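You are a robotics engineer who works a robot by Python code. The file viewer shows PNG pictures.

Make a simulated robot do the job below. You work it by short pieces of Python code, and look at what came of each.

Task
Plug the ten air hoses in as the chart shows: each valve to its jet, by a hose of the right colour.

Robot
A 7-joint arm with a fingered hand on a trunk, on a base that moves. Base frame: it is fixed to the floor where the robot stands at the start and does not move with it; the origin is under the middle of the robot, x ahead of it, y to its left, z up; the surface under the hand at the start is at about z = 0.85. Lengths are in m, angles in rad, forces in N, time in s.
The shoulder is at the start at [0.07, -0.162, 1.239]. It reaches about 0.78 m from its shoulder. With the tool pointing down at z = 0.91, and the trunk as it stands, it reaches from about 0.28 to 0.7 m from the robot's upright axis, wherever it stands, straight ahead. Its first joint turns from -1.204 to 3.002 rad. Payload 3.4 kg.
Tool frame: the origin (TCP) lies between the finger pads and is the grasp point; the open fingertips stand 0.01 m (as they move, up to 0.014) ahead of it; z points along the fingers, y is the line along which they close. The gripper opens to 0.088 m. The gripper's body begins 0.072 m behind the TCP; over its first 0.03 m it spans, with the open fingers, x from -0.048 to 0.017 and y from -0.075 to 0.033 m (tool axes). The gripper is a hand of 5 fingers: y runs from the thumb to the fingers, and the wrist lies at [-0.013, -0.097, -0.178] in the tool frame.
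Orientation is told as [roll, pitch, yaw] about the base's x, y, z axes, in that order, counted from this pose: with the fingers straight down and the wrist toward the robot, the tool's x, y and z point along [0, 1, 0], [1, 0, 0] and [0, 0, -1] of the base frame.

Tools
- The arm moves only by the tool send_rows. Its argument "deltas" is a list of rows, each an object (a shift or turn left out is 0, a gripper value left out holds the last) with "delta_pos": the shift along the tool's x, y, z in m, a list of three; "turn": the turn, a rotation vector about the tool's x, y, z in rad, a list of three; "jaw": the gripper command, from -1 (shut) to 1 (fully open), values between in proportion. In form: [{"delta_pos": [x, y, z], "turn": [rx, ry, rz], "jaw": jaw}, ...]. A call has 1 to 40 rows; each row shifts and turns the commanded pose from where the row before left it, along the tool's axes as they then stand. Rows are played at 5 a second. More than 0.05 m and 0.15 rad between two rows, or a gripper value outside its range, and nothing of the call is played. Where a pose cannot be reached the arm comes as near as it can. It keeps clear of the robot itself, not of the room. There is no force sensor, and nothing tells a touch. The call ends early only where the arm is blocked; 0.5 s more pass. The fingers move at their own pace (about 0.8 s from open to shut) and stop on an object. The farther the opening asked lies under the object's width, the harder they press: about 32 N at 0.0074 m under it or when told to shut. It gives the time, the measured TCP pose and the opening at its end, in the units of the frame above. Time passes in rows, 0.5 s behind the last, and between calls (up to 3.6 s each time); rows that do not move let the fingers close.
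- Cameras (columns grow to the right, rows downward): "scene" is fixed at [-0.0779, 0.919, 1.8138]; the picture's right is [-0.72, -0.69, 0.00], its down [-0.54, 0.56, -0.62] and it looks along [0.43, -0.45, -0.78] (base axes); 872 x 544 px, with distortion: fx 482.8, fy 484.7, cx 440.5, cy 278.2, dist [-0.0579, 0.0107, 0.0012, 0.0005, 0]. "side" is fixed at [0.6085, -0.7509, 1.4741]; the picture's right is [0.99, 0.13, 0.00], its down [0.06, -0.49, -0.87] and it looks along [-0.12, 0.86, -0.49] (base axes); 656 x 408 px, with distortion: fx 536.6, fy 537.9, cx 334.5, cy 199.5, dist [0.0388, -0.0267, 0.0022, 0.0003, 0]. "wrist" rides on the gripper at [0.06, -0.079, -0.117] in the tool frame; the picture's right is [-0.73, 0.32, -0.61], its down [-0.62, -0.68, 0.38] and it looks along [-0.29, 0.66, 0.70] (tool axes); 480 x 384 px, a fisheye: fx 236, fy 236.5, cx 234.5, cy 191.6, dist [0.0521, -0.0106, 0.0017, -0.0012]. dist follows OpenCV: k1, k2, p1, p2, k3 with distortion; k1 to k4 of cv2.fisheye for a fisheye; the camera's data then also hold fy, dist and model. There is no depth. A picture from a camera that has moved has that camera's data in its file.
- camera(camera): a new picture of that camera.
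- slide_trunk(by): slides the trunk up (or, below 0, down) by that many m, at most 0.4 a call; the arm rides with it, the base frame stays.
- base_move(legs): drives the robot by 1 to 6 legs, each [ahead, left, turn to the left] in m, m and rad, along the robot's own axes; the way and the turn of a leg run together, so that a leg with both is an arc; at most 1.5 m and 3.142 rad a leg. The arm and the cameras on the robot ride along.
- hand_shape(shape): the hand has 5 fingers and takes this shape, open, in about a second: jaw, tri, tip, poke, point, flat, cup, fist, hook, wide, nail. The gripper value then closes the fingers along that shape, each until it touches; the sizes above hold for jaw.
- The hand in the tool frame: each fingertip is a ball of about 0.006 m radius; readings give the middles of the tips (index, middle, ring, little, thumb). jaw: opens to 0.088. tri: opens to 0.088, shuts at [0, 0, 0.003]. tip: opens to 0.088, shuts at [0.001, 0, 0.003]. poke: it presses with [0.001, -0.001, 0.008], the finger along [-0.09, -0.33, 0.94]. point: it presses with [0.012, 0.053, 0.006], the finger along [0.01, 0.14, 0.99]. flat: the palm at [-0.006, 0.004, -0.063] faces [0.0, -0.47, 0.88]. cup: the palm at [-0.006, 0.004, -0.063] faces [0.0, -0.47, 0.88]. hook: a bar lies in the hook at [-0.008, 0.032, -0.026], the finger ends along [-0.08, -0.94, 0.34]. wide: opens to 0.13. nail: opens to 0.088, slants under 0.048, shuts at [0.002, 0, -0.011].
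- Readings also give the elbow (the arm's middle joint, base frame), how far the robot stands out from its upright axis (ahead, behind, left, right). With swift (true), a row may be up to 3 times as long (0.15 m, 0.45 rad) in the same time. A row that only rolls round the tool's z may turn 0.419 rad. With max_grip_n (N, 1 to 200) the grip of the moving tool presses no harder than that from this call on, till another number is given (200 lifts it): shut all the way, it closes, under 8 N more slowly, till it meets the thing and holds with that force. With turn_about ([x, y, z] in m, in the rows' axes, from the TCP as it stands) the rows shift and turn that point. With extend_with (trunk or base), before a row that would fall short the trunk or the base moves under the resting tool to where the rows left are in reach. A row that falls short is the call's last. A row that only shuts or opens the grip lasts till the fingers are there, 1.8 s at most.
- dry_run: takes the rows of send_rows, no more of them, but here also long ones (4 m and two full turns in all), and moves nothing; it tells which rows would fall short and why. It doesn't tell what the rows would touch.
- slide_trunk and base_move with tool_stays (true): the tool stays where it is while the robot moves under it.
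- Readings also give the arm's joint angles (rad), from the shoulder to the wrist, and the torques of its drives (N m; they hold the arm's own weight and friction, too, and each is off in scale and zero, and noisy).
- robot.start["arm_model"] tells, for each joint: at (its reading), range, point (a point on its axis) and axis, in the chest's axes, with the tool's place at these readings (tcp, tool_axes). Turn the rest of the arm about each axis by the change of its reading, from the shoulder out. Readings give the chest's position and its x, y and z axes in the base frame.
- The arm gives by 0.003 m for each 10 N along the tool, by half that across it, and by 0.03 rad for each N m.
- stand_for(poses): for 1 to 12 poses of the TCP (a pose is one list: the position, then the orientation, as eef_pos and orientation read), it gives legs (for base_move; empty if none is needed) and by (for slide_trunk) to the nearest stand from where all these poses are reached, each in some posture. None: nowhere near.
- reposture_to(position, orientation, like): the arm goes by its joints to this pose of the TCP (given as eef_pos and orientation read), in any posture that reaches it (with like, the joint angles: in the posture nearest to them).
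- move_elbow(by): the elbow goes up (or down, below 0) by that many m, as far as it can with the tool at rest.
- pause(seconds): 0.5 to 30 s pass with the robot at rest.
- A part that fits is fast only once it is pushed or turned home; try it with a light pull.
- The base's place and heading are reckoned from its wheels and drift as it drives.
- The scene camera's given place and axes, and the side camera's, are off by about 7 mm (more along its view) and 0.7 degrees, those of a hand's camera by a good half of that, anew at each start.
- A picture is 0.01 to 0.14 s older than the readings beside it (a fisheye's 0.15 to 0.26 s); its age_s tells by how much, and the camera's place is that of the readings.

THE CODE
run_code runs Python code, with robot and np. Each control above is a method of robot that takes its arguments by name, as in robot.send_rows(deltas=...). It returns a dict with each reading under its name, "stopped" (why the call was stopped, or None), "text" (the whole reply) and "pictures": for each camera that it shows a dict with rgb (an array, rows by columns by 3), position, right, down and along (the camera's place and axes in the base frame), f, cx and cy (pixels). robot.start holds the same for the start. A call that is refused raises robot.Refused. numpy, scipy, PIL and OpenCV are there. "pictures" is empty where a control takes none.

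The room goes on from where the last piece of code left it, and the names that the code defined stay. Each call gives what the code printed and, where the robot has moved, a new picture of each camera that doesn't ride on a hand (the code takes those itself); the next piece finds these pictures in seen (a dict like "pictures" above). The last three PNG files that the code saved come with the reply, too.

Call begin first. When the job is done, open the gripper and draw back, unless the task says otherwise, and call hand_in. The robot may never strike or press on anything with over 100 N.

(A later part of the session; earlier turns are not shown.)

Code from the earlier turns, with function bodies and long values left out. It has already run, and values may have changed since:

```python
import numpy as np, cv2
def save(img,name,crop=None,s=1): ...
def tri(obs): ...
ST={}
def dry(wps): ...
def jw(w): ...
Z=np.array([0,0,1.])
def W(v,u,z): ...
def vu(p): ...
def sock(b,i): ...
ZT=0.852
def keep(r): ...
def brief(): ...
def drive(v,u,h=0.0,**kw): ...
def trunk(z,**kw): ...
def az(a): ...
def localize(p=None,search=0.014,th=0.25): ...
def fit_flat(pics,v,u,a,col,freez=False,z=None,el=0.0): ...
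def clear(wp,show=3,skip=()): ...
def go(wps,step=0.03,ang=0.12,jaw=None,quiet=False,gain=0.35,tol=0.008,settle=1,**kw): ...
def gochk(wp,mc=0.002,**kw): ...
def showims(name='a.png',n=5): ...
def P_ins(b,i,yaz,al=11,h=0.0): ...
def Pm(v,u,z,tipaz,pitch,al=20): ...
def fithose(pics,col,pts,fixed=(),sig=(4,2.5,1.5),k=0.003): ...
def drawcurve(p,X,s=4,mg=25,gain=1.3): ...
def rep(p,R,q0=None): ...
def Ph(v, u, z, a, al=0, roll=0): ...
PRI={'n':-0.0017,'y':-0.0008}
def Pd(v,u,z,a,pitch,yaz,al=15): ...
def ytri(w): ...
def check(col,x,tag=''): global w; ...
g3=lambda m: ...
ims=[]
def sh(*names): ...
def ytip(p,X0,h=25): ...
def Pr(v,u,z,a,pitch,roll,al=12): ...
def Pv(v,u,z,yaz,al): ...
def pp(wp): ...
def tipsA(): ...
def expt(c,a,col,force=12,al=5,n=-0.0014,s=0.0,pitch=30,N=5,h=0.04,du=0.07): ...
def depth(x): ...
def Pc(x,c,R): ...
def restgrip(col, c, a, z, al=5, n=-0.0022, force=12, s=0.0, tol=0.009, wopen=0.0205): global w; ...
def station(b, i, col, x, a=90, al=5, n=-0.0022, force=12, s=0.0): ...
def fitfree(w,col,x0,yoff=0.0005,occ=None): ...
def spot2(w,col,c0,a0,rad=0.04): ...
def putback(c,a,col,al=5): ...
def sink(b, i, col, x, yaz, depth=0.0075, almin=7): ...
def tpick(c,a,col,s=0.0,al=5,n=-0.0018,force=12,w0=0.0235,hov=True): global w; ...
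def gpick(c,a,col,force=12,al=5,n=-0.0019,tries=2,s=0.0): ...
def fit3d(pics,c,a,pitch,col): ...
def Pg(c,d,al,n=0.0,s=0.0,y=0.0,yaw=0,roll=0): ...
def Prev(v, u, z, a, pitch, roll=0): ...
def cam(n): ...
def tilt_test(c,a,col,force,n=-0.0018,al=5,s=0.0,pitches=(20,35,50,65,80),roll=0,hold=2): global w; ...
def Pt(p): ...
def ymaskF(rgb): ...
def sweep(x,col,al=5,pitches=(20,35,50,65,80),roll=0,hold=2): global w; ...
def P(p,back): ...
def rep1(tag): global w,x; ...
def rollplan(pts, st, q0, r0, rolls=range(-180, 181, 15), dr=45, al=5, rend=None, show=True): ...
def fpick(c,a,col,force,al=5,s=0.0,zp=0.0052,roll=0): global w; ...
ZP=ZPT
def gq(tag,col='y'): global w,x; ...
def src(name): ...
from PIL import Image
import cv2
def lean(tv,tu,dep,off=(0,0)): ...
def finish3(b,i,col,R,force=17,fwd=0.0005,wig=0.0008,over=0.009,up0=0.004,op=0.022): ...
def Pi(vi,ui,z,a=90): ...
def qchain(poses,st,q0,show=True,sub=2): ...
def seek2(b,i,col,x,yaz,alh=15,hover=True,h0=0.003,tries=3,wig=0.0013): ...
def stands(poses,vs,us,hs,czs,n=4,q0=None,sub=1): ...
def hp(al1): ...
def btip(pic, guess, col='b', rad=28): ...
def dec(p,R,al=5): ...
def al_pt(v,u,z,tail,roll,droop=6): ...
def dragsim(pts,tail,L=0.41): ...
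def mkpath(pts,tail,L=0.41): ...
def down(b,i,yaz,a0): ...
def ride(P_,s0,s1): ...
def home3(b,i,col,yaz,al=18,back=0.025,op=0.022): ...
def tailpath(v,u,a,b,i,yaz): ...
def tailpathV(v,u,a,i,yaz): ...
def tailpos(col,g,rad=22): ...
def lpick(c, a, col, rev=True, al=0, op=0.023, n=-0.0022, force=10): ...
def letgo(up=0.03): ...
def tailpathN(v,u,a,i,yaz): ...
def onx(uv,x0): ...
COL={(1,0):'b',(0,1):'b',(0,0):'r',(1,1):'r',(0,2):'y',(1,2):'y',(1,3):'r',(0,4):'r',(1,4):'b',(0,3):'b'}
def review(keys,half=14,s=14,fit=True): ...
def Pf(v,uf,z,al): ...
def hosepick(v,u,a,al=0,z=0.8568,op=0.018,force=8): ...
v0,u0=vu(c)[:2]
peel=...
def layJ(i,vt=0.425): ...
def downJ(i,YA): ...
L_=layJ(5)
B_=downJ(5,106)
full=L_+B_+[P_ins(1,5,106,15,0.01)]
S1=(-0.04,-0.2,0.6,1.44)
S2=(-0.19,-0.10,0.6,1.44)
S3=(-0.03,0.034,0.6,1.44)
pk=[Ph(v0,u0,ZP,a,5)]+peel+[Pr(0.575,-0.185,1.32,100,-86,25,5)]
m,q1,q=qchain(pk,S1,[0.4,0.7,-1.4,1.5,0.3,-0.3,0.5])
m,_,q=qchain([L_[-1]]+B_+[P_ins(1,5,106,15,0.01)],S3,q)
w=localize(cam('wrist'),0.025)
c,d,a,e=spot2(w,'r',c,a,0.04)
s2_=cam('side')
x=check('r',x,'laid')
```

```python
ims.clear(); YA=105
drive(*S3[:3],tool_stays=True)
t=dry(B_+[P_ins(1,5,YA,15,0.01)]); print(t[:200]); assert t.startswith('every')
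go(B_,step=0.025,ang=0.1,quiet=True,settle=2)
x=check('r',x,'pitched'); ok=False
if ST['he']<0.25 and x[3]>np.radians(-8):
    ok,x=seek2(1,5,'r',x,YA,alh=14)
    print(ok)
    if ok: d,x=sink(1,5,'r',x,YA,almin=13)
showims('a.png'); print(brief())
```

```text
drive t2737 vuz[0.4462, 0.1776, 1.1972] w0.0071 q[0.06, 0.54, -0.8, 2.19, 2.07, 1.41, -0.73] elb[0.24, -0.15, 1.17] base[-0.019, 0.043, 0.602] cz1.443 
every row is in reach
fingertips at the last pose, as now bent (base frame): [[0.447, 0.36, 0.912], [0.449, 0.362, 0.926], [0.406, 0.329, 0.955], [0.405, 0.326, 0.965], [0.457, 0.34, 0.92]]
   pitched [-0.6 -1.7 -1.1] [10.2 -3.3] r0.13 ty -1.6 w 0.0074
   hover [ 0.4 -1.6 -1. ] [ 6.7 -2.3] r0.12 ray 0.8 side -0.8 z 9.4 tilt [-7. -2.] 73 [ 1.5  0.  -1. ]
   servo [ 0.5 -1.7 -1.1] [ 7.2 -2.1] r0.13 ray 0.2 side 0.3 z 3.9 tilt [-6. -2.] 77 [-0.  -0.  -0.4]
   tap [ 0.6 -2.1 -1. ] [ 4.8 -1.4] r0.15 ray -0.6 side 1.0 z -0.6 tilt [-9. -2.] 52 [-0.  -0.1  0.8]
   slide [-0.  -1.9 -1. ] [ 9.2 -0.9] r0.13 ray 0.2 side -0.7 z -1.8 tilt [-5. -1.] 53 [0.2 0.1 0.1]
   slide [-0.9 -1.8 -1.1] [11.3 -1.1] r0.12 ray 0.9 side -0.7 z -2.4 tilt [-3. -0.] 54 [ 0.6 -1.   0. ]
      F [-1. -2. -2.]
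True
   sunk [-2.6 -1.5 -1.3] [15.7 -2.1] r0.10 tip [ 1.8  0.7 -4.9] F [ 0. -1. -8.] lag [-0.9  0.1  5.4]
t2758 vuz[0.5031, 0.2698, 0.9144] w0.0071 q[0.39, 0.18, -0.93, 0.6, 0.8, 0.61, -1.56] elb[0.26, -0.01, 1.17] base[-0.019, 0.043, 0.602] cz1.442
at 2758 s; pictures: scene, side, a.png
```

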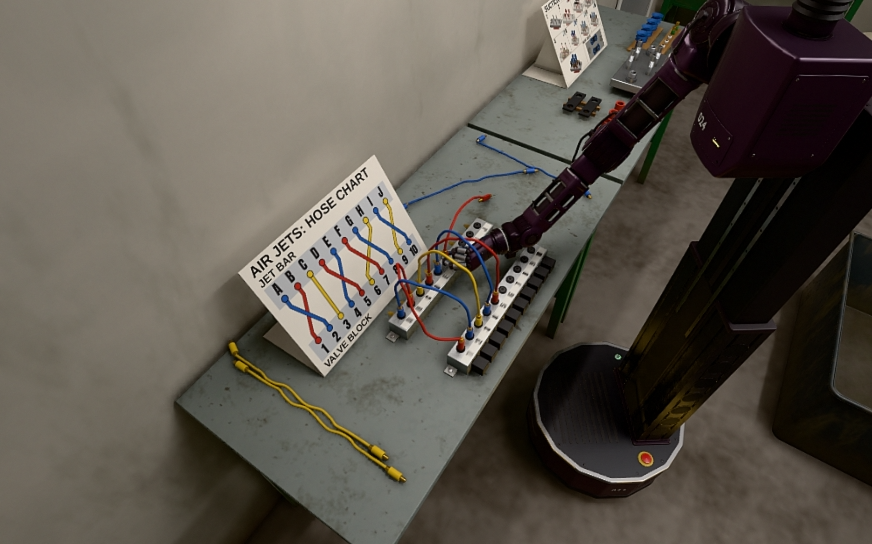

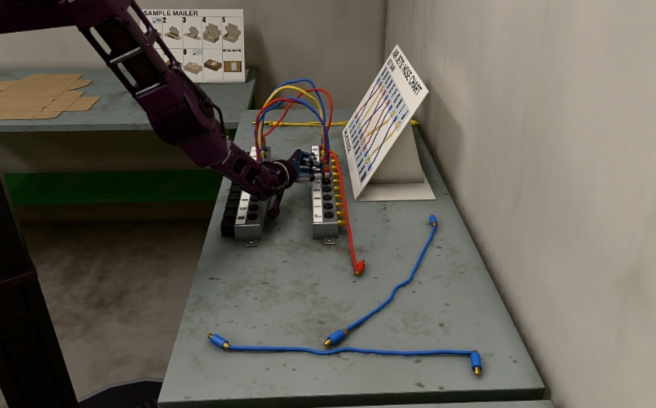

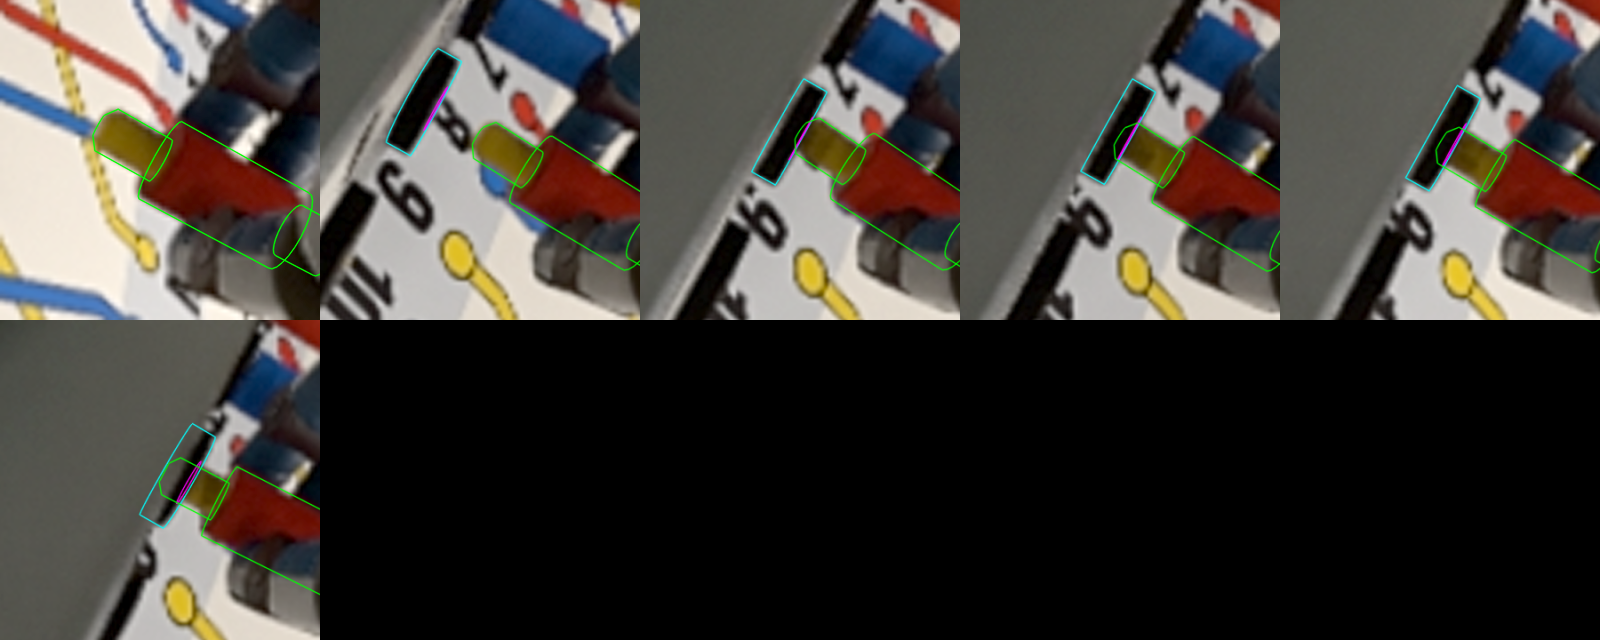

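```python
ims.clear()
ok=home3(1,5,'r',107); print(ok); COL[(1,5)]='r'
showims('a.png')
if ok:
    gochk([(ST['p']-0.03*az(45)+0.015*Z,ST['R']),Pv(0.42,0.16,1.0,108,20),Pv(0.42,0.08,1.08,110,30)],quiet=True,settle=2)
    rep(*Ph(0.52,-0.03,1.02,91,0),q0=[0.3,0.9,-0.7,1.5,0.2,-0.8,1.2])
    go([Ph(0.53,-0.04,0.95,91,0)],quiet=True,settle=3,jaw=jw(0.027))
    w=localize(cam('wrist'),0.02); save(w['rgb'],'b.png',None,2)
```

```text
open t2761.7 gap 6.1 r0.21 brass 103 rel [ 4.4 -0.6  6.1] F [-0. -1.  1.] [[5.9, 17.2, 4.0], [0.3, -17.4, 3.2]] 76
   push lag 5.5 t2767.0 gap 0.4 r0.15 brass 1 rel [ 1.2 -2.4 -0.2] F [  0.  -0. -12.] [[8.2, 7.4, 3.5], [-3.6, -12.3, 1.9]] 60
   pull lag 0.5 t2768.8 gap -0.1 r0.14 brass 1 rel [ 7.5 -1.5  1.3] F [-2.  0. -2.] [[3.6, 8.5, 3.3], [3.1, -13.1, 1.5]] 81
   free t2773.9 gap -0.3 r0.15 brass 2 rel [16.2  2.1 30.6] F [-3. -0.  2.] [[6.4, 17.4, 4.0], [-0.4, -18.4, 2.6]] 85
True
like [ 0.22  1.21 -0.85  1.89  0.28 -1.03  1.57] 0.38
repost t2782 vuz[0.5214, -0.0299, 1.024] w0.0217 q[0.17, 1.19, -0.78, 1.91, 0.27, -1.06, 1.54] elb[0.32, -0.26, 1.32] base[-0.019, 0.043, 0.602] cz1.443 
localize: too few sockets 1
at 2783 s; pictures: scene, side, a.png, b.png
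```

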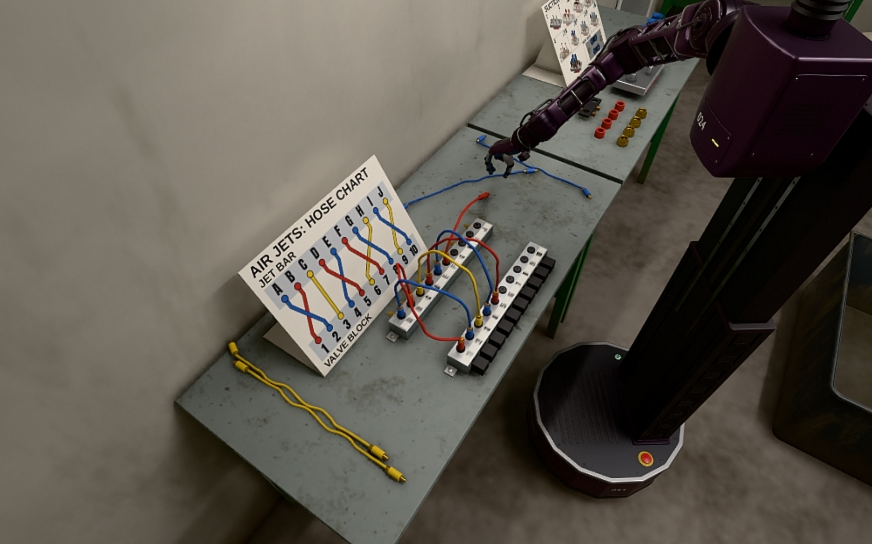

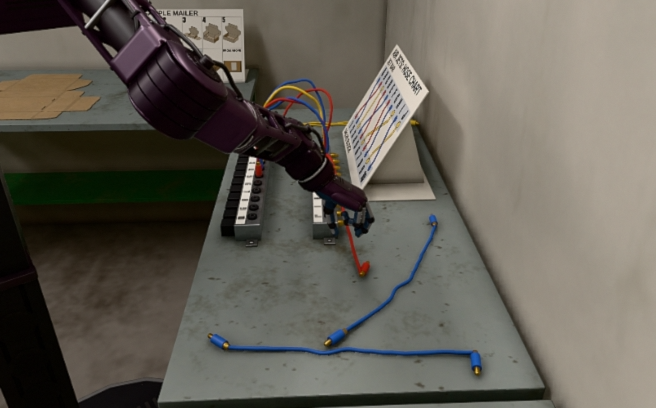

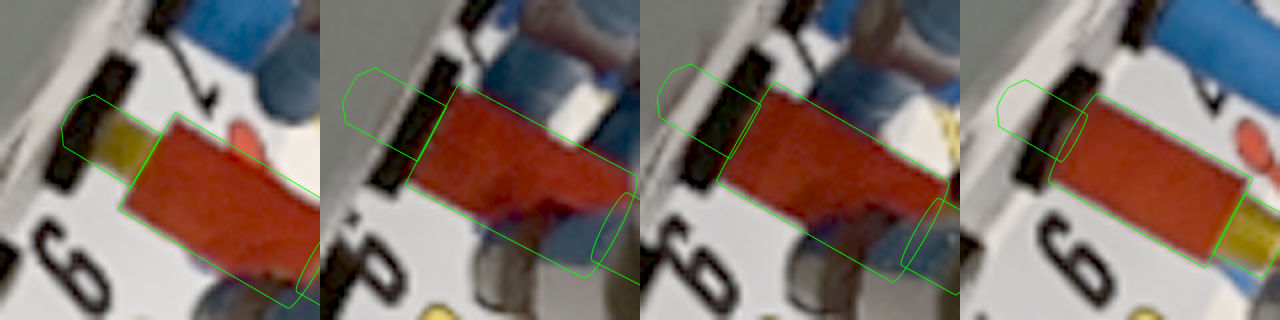

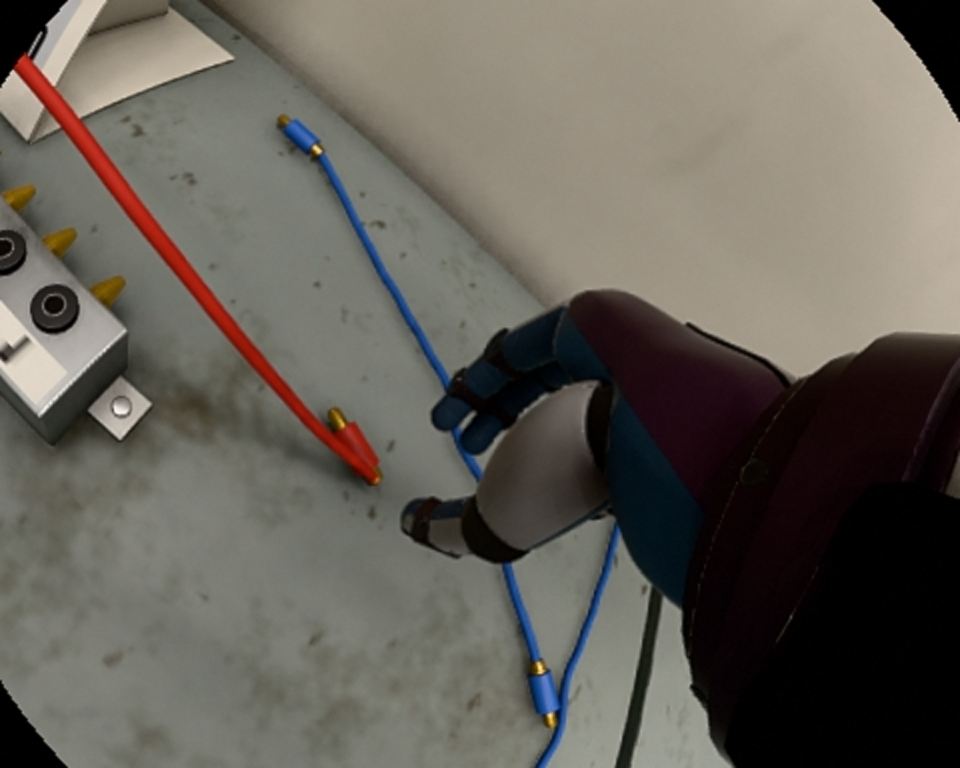

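```python
sc=cam('scene'); sd=cam('side')
Xc,e=tri([(w,np.array([376,479])/2.),(sd,np.array([363.,274.])),(sc,np.array([488.,195.]))]); print(vu(Xc),e)
pts=[tuple(vu(Xc)+[0,0.006,0.003]),(0.553,0.0,0.885),(0.545,0.06,0.92),(0.535,0.12,0.95),(0.522,0.19,0.975),(0.508,0.25,0.97)]
X,Pc_=fithose([w,sc],'r',pts); print(vu(Pc_).round(4))
Image.fromarray(np.hstack([drawcurve(k,X) for k in (w,sc,sd)])).save('a.png')
```

```text
[ 0.5592 -0.0443  0.8567] [array([-2.9, -1.1]), array([-1.2,  1.3]), array([-0.4, -1.5])]
[[ 0.5597 -0.0437  0.8599]
 [ 0.5449  0.0081  0.8939]
 [ 0.5332  0.0559  0.9301]
 [ 0.524   0.1142  0.9631]
 [ 0.5143  0.1765  0.9833]
 [ 0.4989  0.2437  0.9818]]
at 2783 s; pictures: a.png
```

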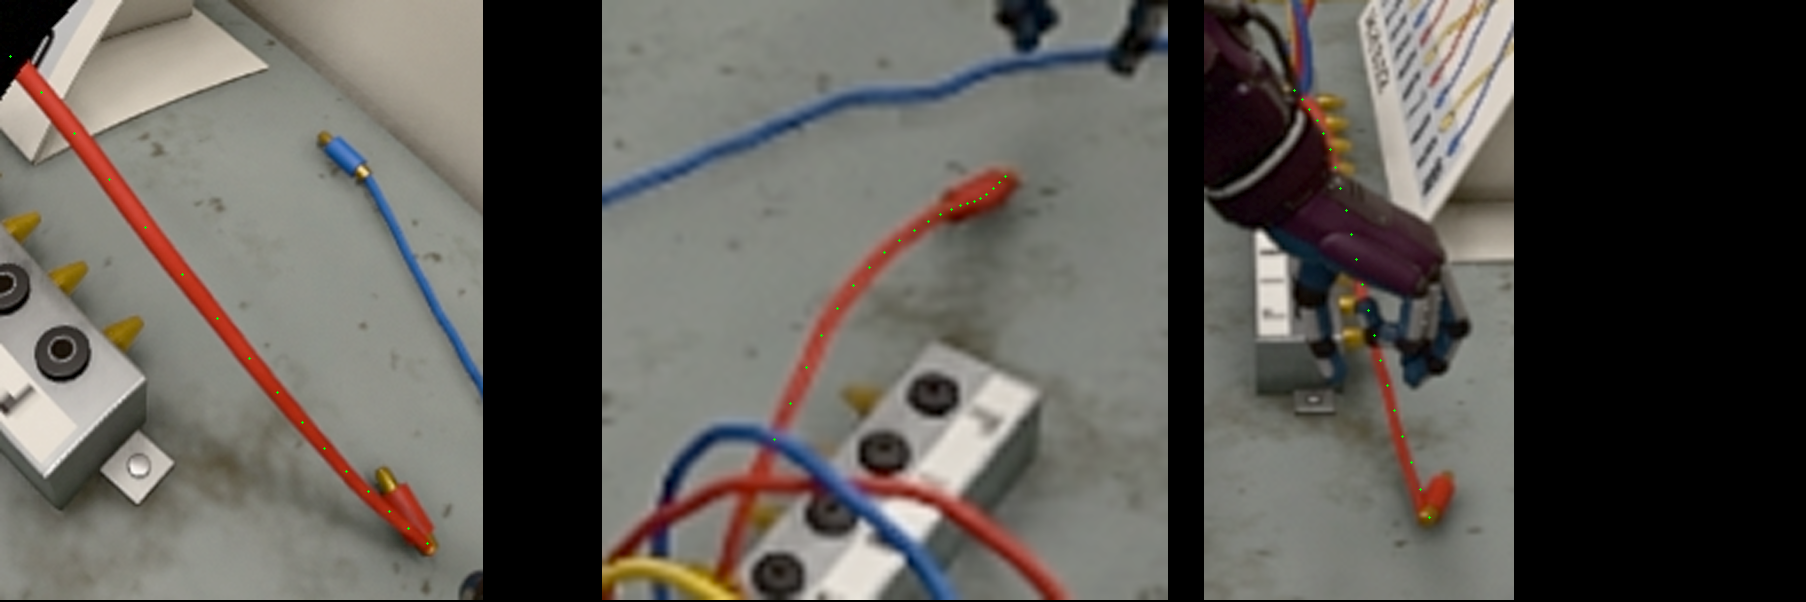

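```python
G=W(0.549,-0.006,0.884); P0=Ph(*vu(G),105,30); zt=P0[1][:,2]
gochk([(P0[0]-0.03*zt,P0[1]),(P0[0]+0.002*zt,P0[1],0.008)],quiet=True,settle=3,jaw=jw(0.022)); w0=cam('wrist')
keep(robot.send_rows(deltas=[{'jaw':-1},{'jaw':-1},{},{}],max_grip_n=8)); print(tipsA()[[0,1,4]].tolist())
def Pj(r,azi,z,al,i=5):
    s=vu(sock(1,i)); return Ph(s[0]+r*np.cos(np.radians(azi)),s[1]+r*np.sin(np.radians(azi)),z,azi-180,al)
gochk([Pj(0.288,279,0.925,18),Pj(0.295,268,0.93,15),Pj(0.303,255,0.922,12)],step=0.012,quiet=True,settle=4)
w=cam('wrist')
Image.fromarray(np.hstack([cv2.resize(k['rgb'][120:300,130:330],None,fx=3,fy=3,interpolation=cv2.INTER_CUBIC) for k in (w0,w)])).save('a.png')
```

```text
[[6.3, 1.9, 3.8], [-9.4, 1.3, 3.6], [0.1, -14.9, 3.4]]
at 2792 s; pictures: scene, side, a.png
```

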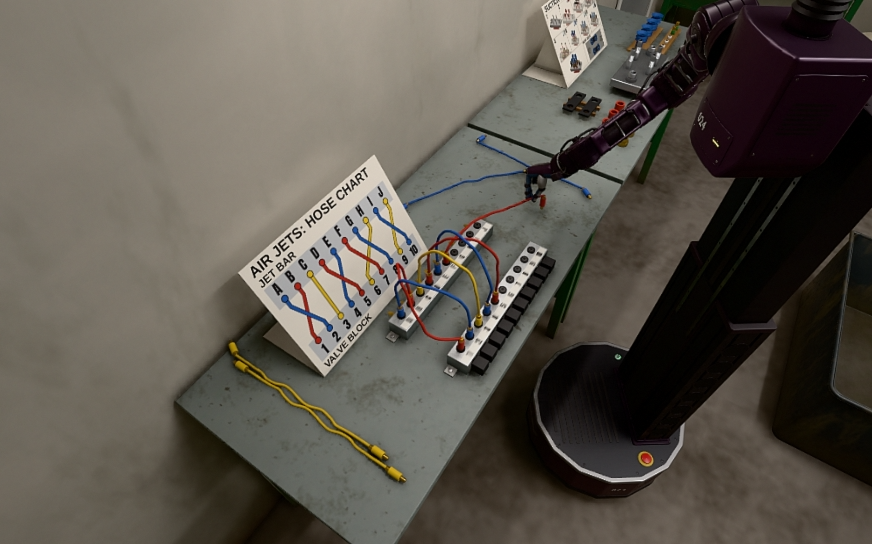

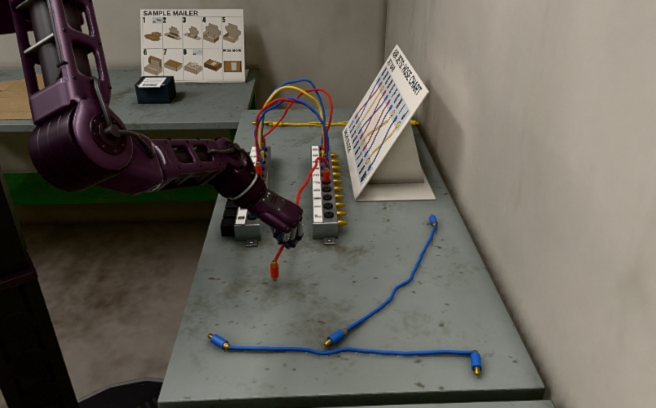

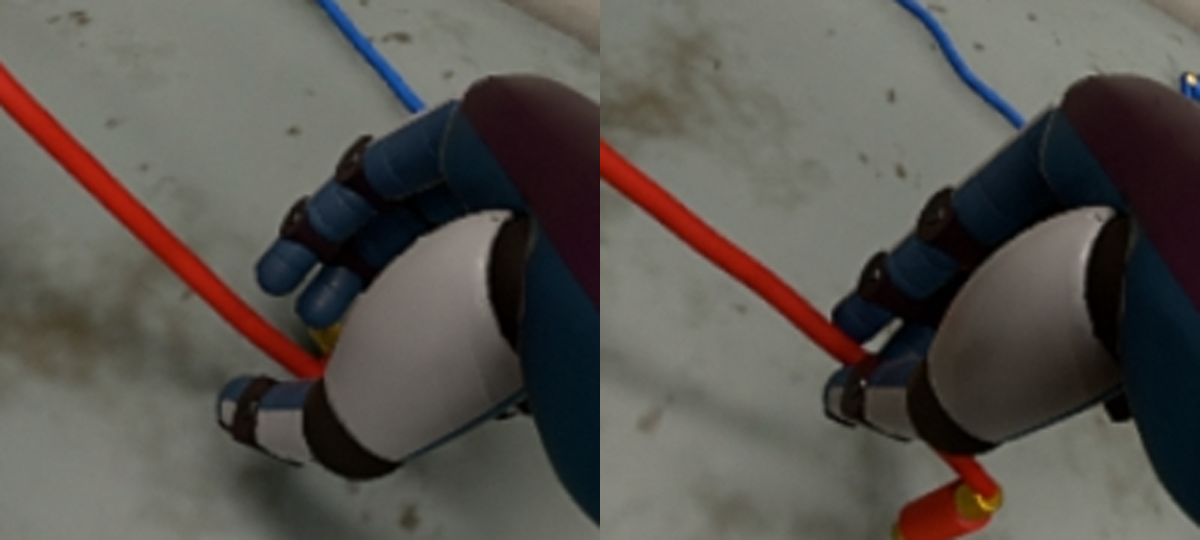

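```python
X=tailpos('r',W(0.40,-0.07,0.885),12); zt_=vu(X)[2]-0.025-ZT; print(zt_)
z0=0.922-zt_+0.001
gochk([Pj(0.303,256,z0,12),Pj(0.285,256,z0-0.006,13),Pj(0.268,256,z0-0.018,15),Pj(0.257,256,z0-0.032,19),Pj(0.255,256,z0-0.038,22)],step=0.005,quiet=True,settle=3)
keep(robot.send_rows(deltas=[{'jaw':jw(v_)} for v_ in (0.008,0.02,0.035,0.05)]+[{}],max_grip_n=12))
go([(ST['p']+0.004*ST['R'][:,1],ST['R']),(ST['p']+0.004*ST['R'][:,1]-0.05*ST['R'][:,2],ST['R'],0.01),Ph(0.42,-0.07,0.96,80,5)],quiet=True,settle=3)
w=cam('wrist'); save(w['rgb'],'a.png',None,2)
```

```text
tail [ 0.399 -0.068  0.889] 0.4
0.013354417506089789
at 2806 s; pictures: scene, side, a.png
```

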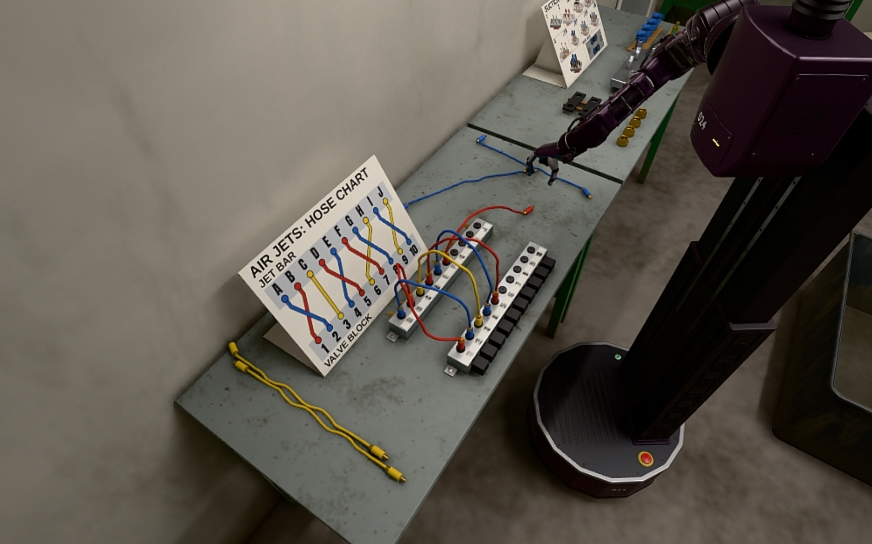

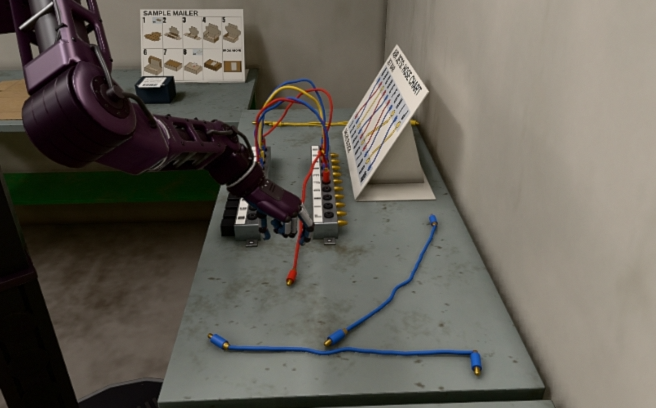

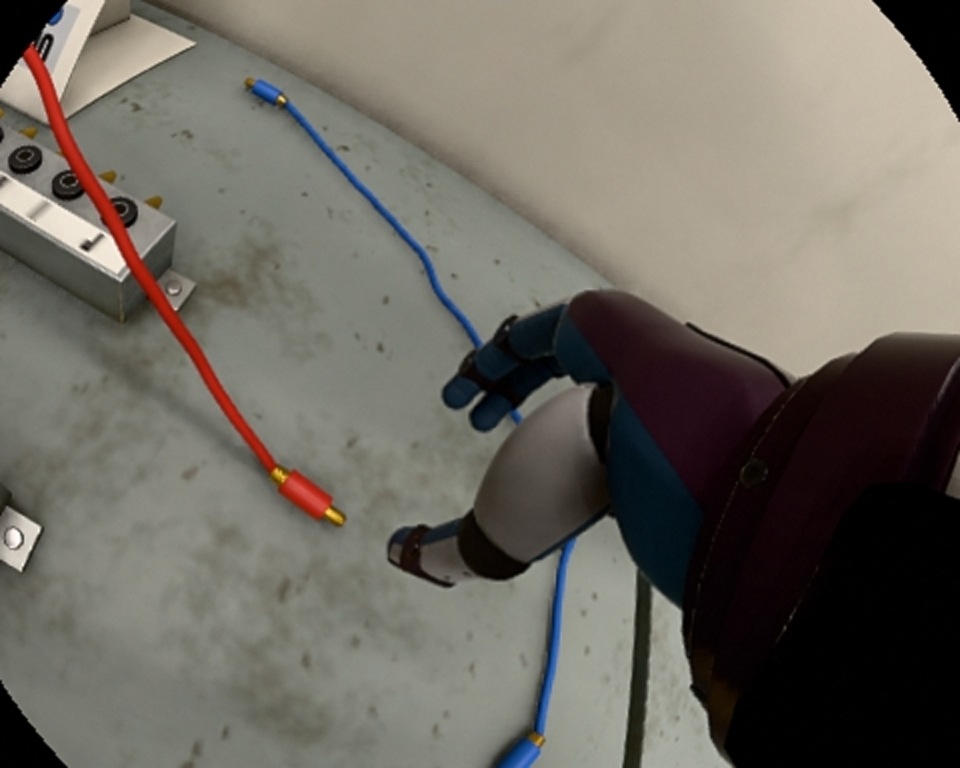

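```python
code='''
def tailpathV(v,u,a,i,yaz,over=0.02):
    s=vu(sock(0,i))
    return [Pm(v-0.003,u+0.025,0.905,(a+262)/2,42,5),Pd(v-0.025,u+0.085,0.97,258,70,152,7),Pd(0.368,(u+0.085+s[1]-0.03)/2,0.995,230,68,128,7),Pd(0.338,s[1]-0.02,0.995,200,70,yaz+6,7),Pd(0.338,s[1]+over,0.985,180,72,yaz,7)]
def tailprep(c,a,col,TP,i,YA,vs=(-0.03,0.0),us=(-0.1,-0.04,0.02),hs=(0.85,1.05,1.25)):
    full=[Ph(*vu(c),a,5)]+TP+[P_ins(0,i,YA,15,0.01),P_ins(0,i,YA,18,0.0)]; clear(full,3)
    o=stands(full,vs,us,hs,[1.44],q0=[0.6,1.0,-1.7,1.0,-0.8,0.9,0.6],n=2); st=o[0][1]; v,u,_=vu(c)
    go([Ph(v+0.02,u-0.04,1.05,95,0)],quiet=True)
    drive(*st[:3])
    rep(*Ph(v+0.01,u+0.01,1.03,a-10,5),q0=o[0][2])
    go([Ph(v+0.007,u+0.025,0.93,a,5)],quiet=True,settle=3,jaw=jw(0.027))
    w=localize(cam('wrist'),0.025); c,d,a,e=spot2(w,col,c,a,0.04)
    t=dry([Ph(*vu(c),a,5)]+TP+[P_ins(0,i,YA,15,0.01)]); print(t.split('fingertips')[0]); save(w['rgb'],'a.png',None,1.5)
    return c,a,t.startswith('every') and e<0.16
def tailrun(c,a,col,TP,i,YA):
    x=gpick(c,a,col)
    if col=='b': PRI['y']=0.5*PRI['y']+0.5*(ytri(cam('wrist'))/1000+0.0004)
    go(TP[:2],step=0.02,ang=0.09,quiet=True,settle=2); x=check(col,x,'p2')
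    if ST['he']>0.27: return False,x
    go(TP[2:-2],step=0.02,ang=0.09,quiet=True,settle=0); go(TP[-2:],step=0.012,ang=0.09,quiet=True,settle=2); x=check(col,x,'over')
    if ST['he']>0.27 or x[3]<np.radians(-8): return False,x
    ok,x=seek2(0,i,col,x,YA,alh=15); print(ok)
    if ok: d,x=sink(0,i,col,x,YA,almin=12); ok=d<-0.0042
    return ok,x
'''
open('/workdir/runs/start0/lib70.py','w').write(code); exec(code)
ims.clear(); YA=102
c,d,a,e=spot2(w,'r',W(0.43,-0.045,ZP),260,0.04)
TP=tailpathV(*vu(c)[:2],a,6,YA)
c,a,ok=tailprep(c,a,'r',TP,6,YA); print(ok)
```

```text
spot [ 0.4281 -0.0454  0.8578] 257.0 r0.08 1801
clear [('vsock', 10, 'thip', '38/38'), ('valve', 15, 'idip', '38/38'), ('table', 15, 'thip', '0/38')]
[-0.03 -0.04  1.25  1.44] [0.34, 0.33, 0.4, 0.58, 0.39, 0.36, 0.57, 0.66] [ 0.3  1.  -1.6  0.7 -0.3  1.1  0.3] [-0.3  0.3 -0.4  1.3  1.5  0.7 -2.3]
[0.   0.02 1.05 1.44] [0.46, 0.41, 0.46, 0.56, 0.34, 0.34, 0.58, 0.68] [ 0.4  1.1 -1.7  0.9 -0.6  1.   0.4] [-0.3  0.3 -0.5  1.4  1.3  0.7 -2.3]
drive t2810 vuz[0.4227, 0.1317, 1.0518] w0.0481 q[-0.68, 1.41, -0.16, 2.21, 0.1, -0.99, 1.74] elb[0.43, -0.14, 1.38] base[-0.027, -0.04, 1.23] cz1.443 
like [ 0.32  1.64 -1.46  1.5  -0.47  0.91  0.69] 0.5
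repost t2812 vuz[0.4374, -0.0359, 1.0322] w0.0481 q[0.19, 1.64, -1.34, 1.5, -0.46, 0.9, 0.68] elb[0.44, -0.13, 1.44] base[-0.027, -0.04, 1.228] cz1.446 
localize n 2 good 2 shift [-1.4  0.9  0. ] yaw 0.0048 tilt [0. 0.] res 0.01
localize n 2 good 2 shift [ 0.1 -0.7 -0. ] yaw 0.0008 tilt [-0.  0.] res 0.01
spot [ 0.4283 -0.0468  0.8578] 256.6 r0.07 1791
every row is in reach

True
at 2814 s; pictures: scene, side, a.png
```

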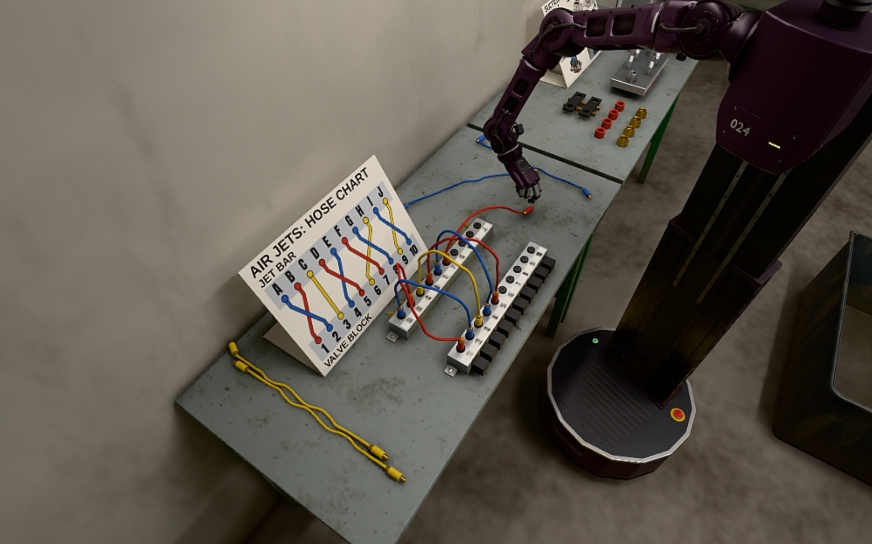

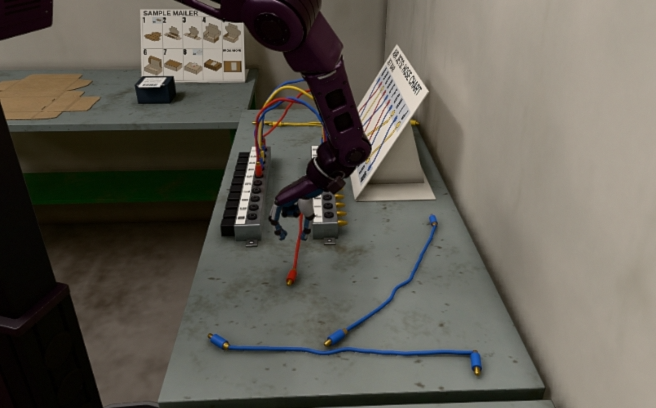

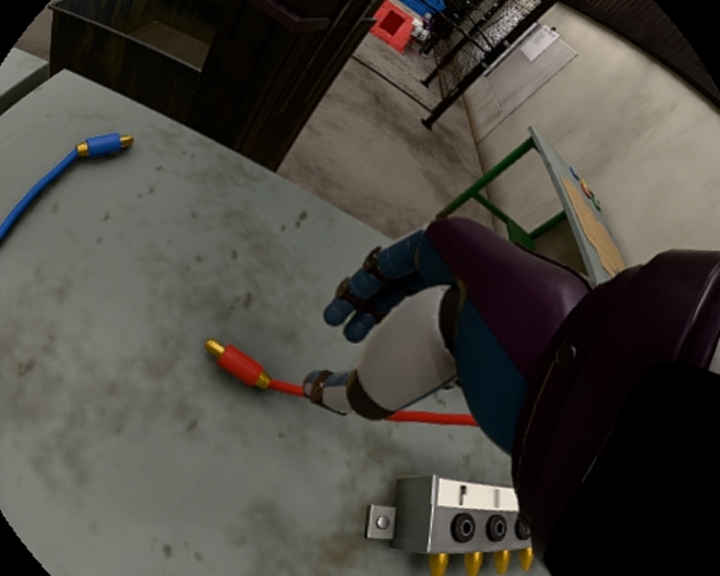

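```python
ims.clear()
ok,x=tailrun(c,a,'r',TP,6,YA)
if ok: ok=home3(0,6,'r',YA,back=0.035); print('home',ok); COL[(0,6)]='r'
showims('a.png'); print(brief())
```

```text
plug [ 0.4276 -0.0478  0.8578] 256.7 res 0.07 moved [-0.8 -1.  -0. ]
   down [ 0.2 -1.4  1.1] [ 5.  -1.7] r0.09
   down [ 0.  -2.   0.6] [ 4.9 -1.6] r0.11
   shut [-0.2 -2.  -0.8] [ 4.9 -4.8] r0.09 tips y -1.2 0.0107
   lifted [-0.4 -2.2 -0.9] [ 7.7 -3.4] r0.07 ty -1.3 w 0.0095
   depth [1.4 2.1 0.4] [[8.0, 9.2, 3.9], [-7.3, 11.2, 2.5], [0.0, -12.9, 1.8]]
   p2 [-0.3 -2.2 -0.7] [ 8.8 -2.3] r0.07 ty -1.8 w 0.0096
   over [-0.9 -1.4 -0.8] [10.9 -2.2] r0.13 ty -2.1 w 0.0088
   hover [-0.9 -1.1 -0.9] [11.  -1.9] r0.14 ray 2.3 side 0.7 z 10.1 tilt [-4. -1.] 82 [ 0.6  1.7 -1. ]
   servo [-0.7 -1.2 -0.8] [10.2 -1.5] r0.12 ray -0.7 side 0.3 z 3.9 tilt [-5. -1.] 74 [ 0.3  0.6 -0.4]
   tap [-1.  -1.1 -0.9] [11.6 -1.9] r0.13 ray 2.1 side 0.2 z -1.7 tilt [-3. -2.] 48 [1.2 1.2 0.1]
   slide [-0.4 -1.1 -0.9] [10.5 -1.2] r0.16 ray 0.3 side -0.2 z -3.6 tilt [-5. -1.] 53 [ 0.3  1.6 -1.4]
      F [-1.  0. -1.]
True
   sunk [-2.4 -1.3 -0.9] [17.8 -3. ] r0.11 tip [ 1.   0.3 -5.8] F [-2. -1. -6.] lag [-0.7  1.5  3.1]
   open t2843.0 gap 6.7 r0.19 brass 132 rel [ 3.6 -0.2  2.7] F [ 1.  1. -1.] [[6.8, 17.0, 4.3], [-0.7, -18.0, 3.1]] 72
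   push lag 6.7 t2848.1 gap 4.3 r0.18 brass 94 rel [-1.5 -1.3 -2.2] F [  0.  -2. -14.] [[5.7, 9.3, 3.7], [-6.3, -11.6, 2.1]] 63
   more lag 4.9 t2850.2 gap 4.7 r0.19 brass 79 rel [-3.  -1.2 -2.2] F [ -1.  -2. -14.] [[7.5, 9.2, 3.1], [-7.2, -10.2, 0.5]] 50
   more lag 4.5 t2852.3 gap 0.1 r0.17 brass 0 rel [-1.2 -0.7 -1.9] F [ -0.  -0. -12.] [[7.5, 9.2, 3.1], [-4.8, -12.1, 1.9]] 49
   pull lag 0.3 t2854.0 gap -0.5 r0.15 brass 1 rel [ 3.6 -1.  -0.5] F [-1.  2.  4.] [[8.1, 9.0, 3.3], [-0.9, -11.8, 2.5]] 62
   free t2858.2 gap -0.0 r0.16 brass 10 rel [11.3 -1.2 40. ] F [-2. -0. -0.] [[8.8, 17.1, 3.4], [0.1, -18.3, 3.0]] 76
home True
t2858 vuz[0.3069, 0.2245, 0.9328] w0.0219 q[-0.14, 0.5, -0.88, 1.49, 1.83, 1.12, -2.45] elb[0.26, -0.09, 1.16] base[-0.028, -0.041, 1.233] cz1.443
at 2858 s; pictures: scene, side, a.png
```

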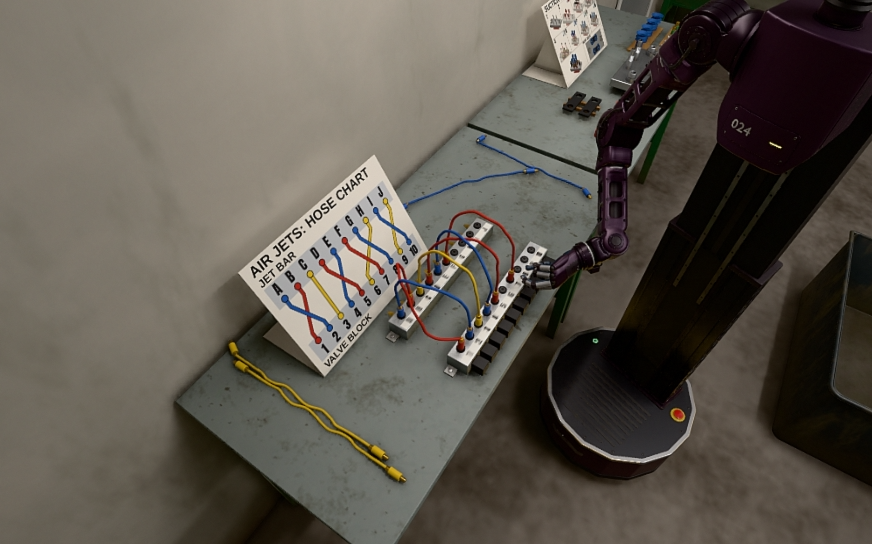

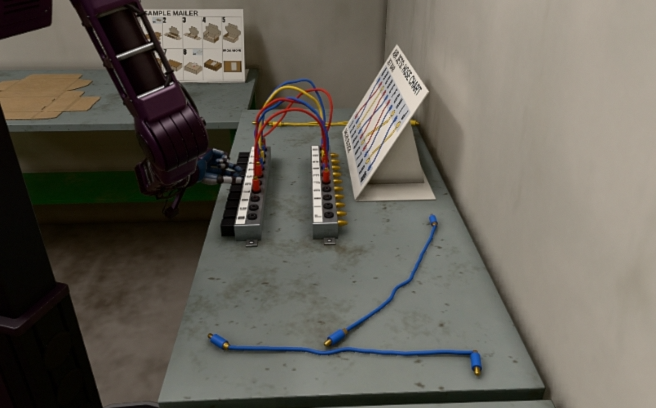

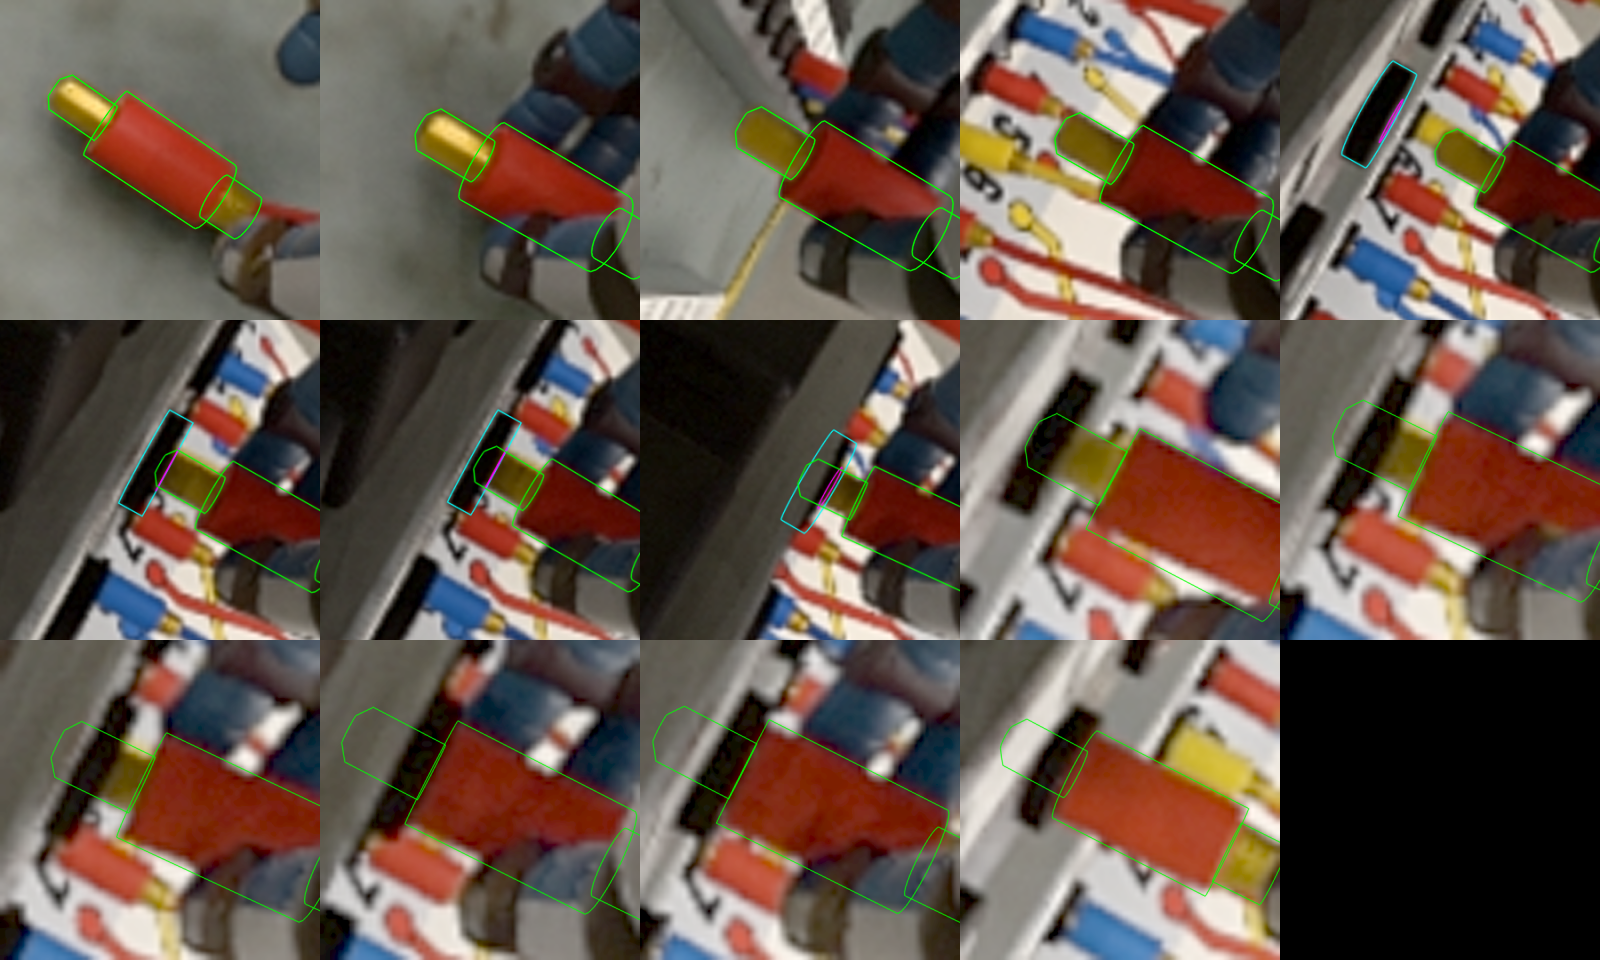

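```python
gochk([(ST['p']-0.02*az(0)+0.03*Z,ST['R']),Pv(0.32,0.06,1.05,105,25)],quiet=True,settle=2)
sc=cam('scene'); sd=cam('side')
X,Pc_=fithose([sc,sd],'r',[(0.344,0.230,0.935),(0.347,0.232,1.0),(0.375,0.235,1.05),(0.42,0.24,1.08),(0.47,0.25,1.06),(0.50,0.262,1.0),(0.504,0.268,0.935)],sig=(2.5,1.5)); print(vu(Pc_).round(3).tolist())
c,d,a,pt=fit3d([sd],W(0.735,0.155,ZP),88,0,'b'); c=c*[1,1,0]+ZP*Z
c,d,a,e=fit_flat([dict(sd,occ=None)],0.735,0.155,88,'b'); print(vu(c),a,e); v0,u0=vu(c)[:2]
pts=[(v0-0.012,u0-0.012,0.93,0),(0.68,0.11,1.03,5),(0.61,0.06,1.13,15),(0.53,0.02,1.195,20)]
A_,T=mkpath(pts,(0.505,-0.205)); print(np.round(T,3))
for P_ in A_: dec(*P_)
clear([Ph(v0,u0,ZP,a,5)]+A_,4)
o=stands([Ph(v0,u0,ZP,a,5)]+A_,[0.02,0.04],[0.0,0.08,0.16],[0.4,0.7,1.0],[1.28,1.34,1.40])
```

```text
[[0.354, 0.207, 0.946], [0.353, 0.224, 1.004], [0.373, 0.238, 1.053], [0.433, 0.248, 1.081], [0.483, 0.254, 1.055], [0.5, 0.257, 1.012], [0.504, 0.268, 0.945]]
fit3d [0.737  0.1528 0.8518] [87.   0.2] r0.16
[0.7343 0.1429 0.8578] 86.8064602092866 0.16483165147065465
[[ 0.505 -0.205]
 [ 0.505 -0.205]
 [ 0.505 -0.205]
 [ 0.505 -0.205]]
[0.722 0.131 0.93 ] a 57 pitch -13 roll 0 y [ 0.84 -0.54  0.  ] z [ 0.17  0.26 -0.95]
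[0.68 0.11 1.03] a 61 pitch -32 roll 5 y [ 0.85 -0.52  0.07] z [ 0.36  0.48 -0.8 ]
[0.61 0.06 1.13] a 68 pitch -50 roll 15 y [ 0.83 -0.54  0.17] z [ 0.53  0.64 -0.56]
[0.53  0.02  1.195] a 84 pitch -62 roll 20 y [ 0.9  -0.4   0.16] z [ 0.43  0.83 -0.36]
clear [('wall', 13, 'ipip', '0/31'), ('table', 15, 'thip', '0/31'), ('chart', 30, 'cam', '0/31'), ('noz', 124, 'flange', '0/31')]
[0.04 0.16 1.   1.4 ] [0.61, 0.52, 0.46, 0.38, 0.35] [ 0.3  0.5  0.8  0.6  0.2 -0.6  0.1] [-0.7 -0.   1.5  2.2  1.6 -0.8  0.4]
[0.02 0.16 1.   1.34] [0.63, 0.31, 0.35, 0.31, 0.29] [ 0.2  0.6  0.7  0.9  0.2 -0.8  0.3] [-0.7  0.1  1.6  2.2  1.5 -0.9  0.7]
[0.04 0.16 1.   1.34] [0.85, 0.5, 0.46, 0.24, 0.24] [-0.   1.1 -0.4  1.1  0.6 -0.6  1.2] [-0.7  0.   1.6  2.3  1.5 -0.9  0.7]
[0.02 0.16 1.   1.28] [0.79, 0.65, 0.4, 0.05, -5.91] [-0.   1.2 -0.4  1.2  0.7 -0.6  1.3] [ 1.5  2.6 -1.8  2.4  0.4  0.1  2.3]
at 2861 s; pictures: scene, side
```

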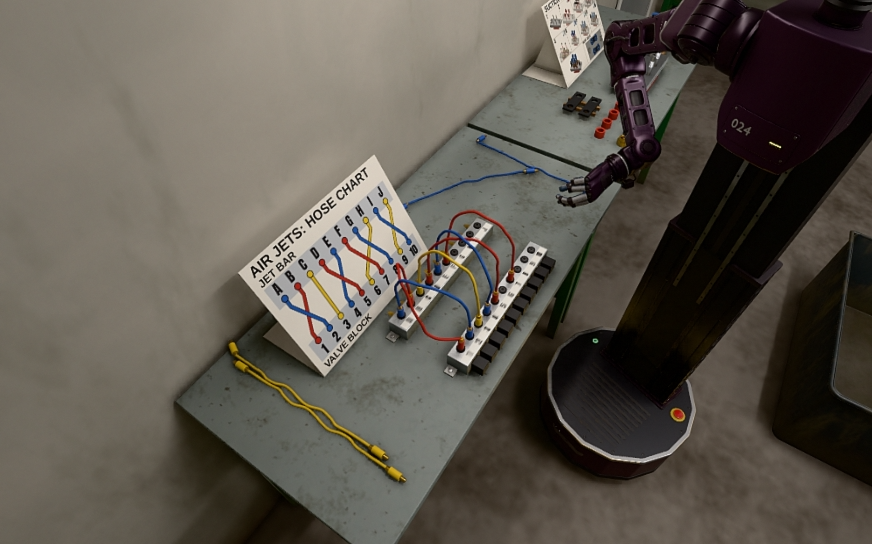

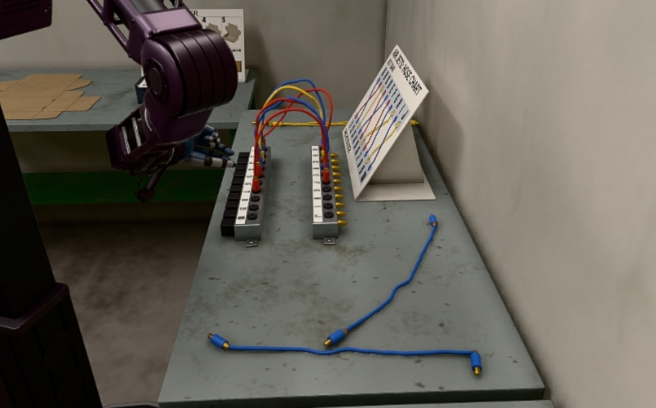

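```python
p1=[Pr(v0-0.012,u0-0.012,0.93,76,-13,0,5),Pr(0.68,0.11,1.03,70,-32,0,5),Pr(0.615,0.07,1.13,72,-50,-3,5),Pr(0.545,0.04,1.195,82,-62,0,5)]
o=stands([Ph(v0,u0,ZP,a,5)]+p1,[0.02,0.04],[0.0,0.05,0.1],[0.5,0.7,0.9],[1.33,1.37,1.41],q0=[0.3,0.7,-0.6,0.8,0.3,-0.5,1.1],n=6)
```

```text
[0.02 0.1  0.9  1.37] [0.55, 0.75, 0.53, 0.46, 0.33] [ 0.5  0.8 -0.7  0.6  0.6 -0.5  1. ] [-0.7  0.4  1.2  2.2  1.5 -0.9  0.8]
[0.04 0.1  0.9  1.37] [0.78, 0.7, 0.48, 0.39, 0.27] [ 0.4  0.8 -0.7  0.8  0.5 -0.6  1.2] [-0.7  0.3  1.3  2.2  1.5 -0.9  0.8]
[0.02 0.1  0.7  1.33] [0.68, 0.6, 0.66, 0.36, 0.25] [ 0.7  0.7 -0.9  0.7  0.5 -0.7  1. ] [ 1.5  2.2 -1.9  2.3  0.5 -0.1  2.2]
[0.02 0.05 0.9  1.37] [0.36, 0.66, 0.66, 0.4, 0.23] [ 0.7  0.6 -0.7  0.4  0.5 -0.5  1. ] [-0.7  0.4  1.1  2.3  1.2 -0.8  1. ]
[0.04 0.1  0.7  1.37] [0.58, 0.63, 0.65, 0.39, 0.23] [ 0.7  0.6 -0.8  0.6  0.4 -0.6  1.1] [-0.7  0.5  1.   2.3  1.3 -0.8  1. ]
[0.04 0.1  0.5  1.33] [0.61, 0.53, 0.53, 0.37, 0.19] [ 0.8  0.4 -1.   0.6  0.5 -0.7  1. ] [ 1.6  1.9 -1.9  2.3  0.3 -0.2  2.5]
at 2861 s; pictures: none, as the robot has not moved
```

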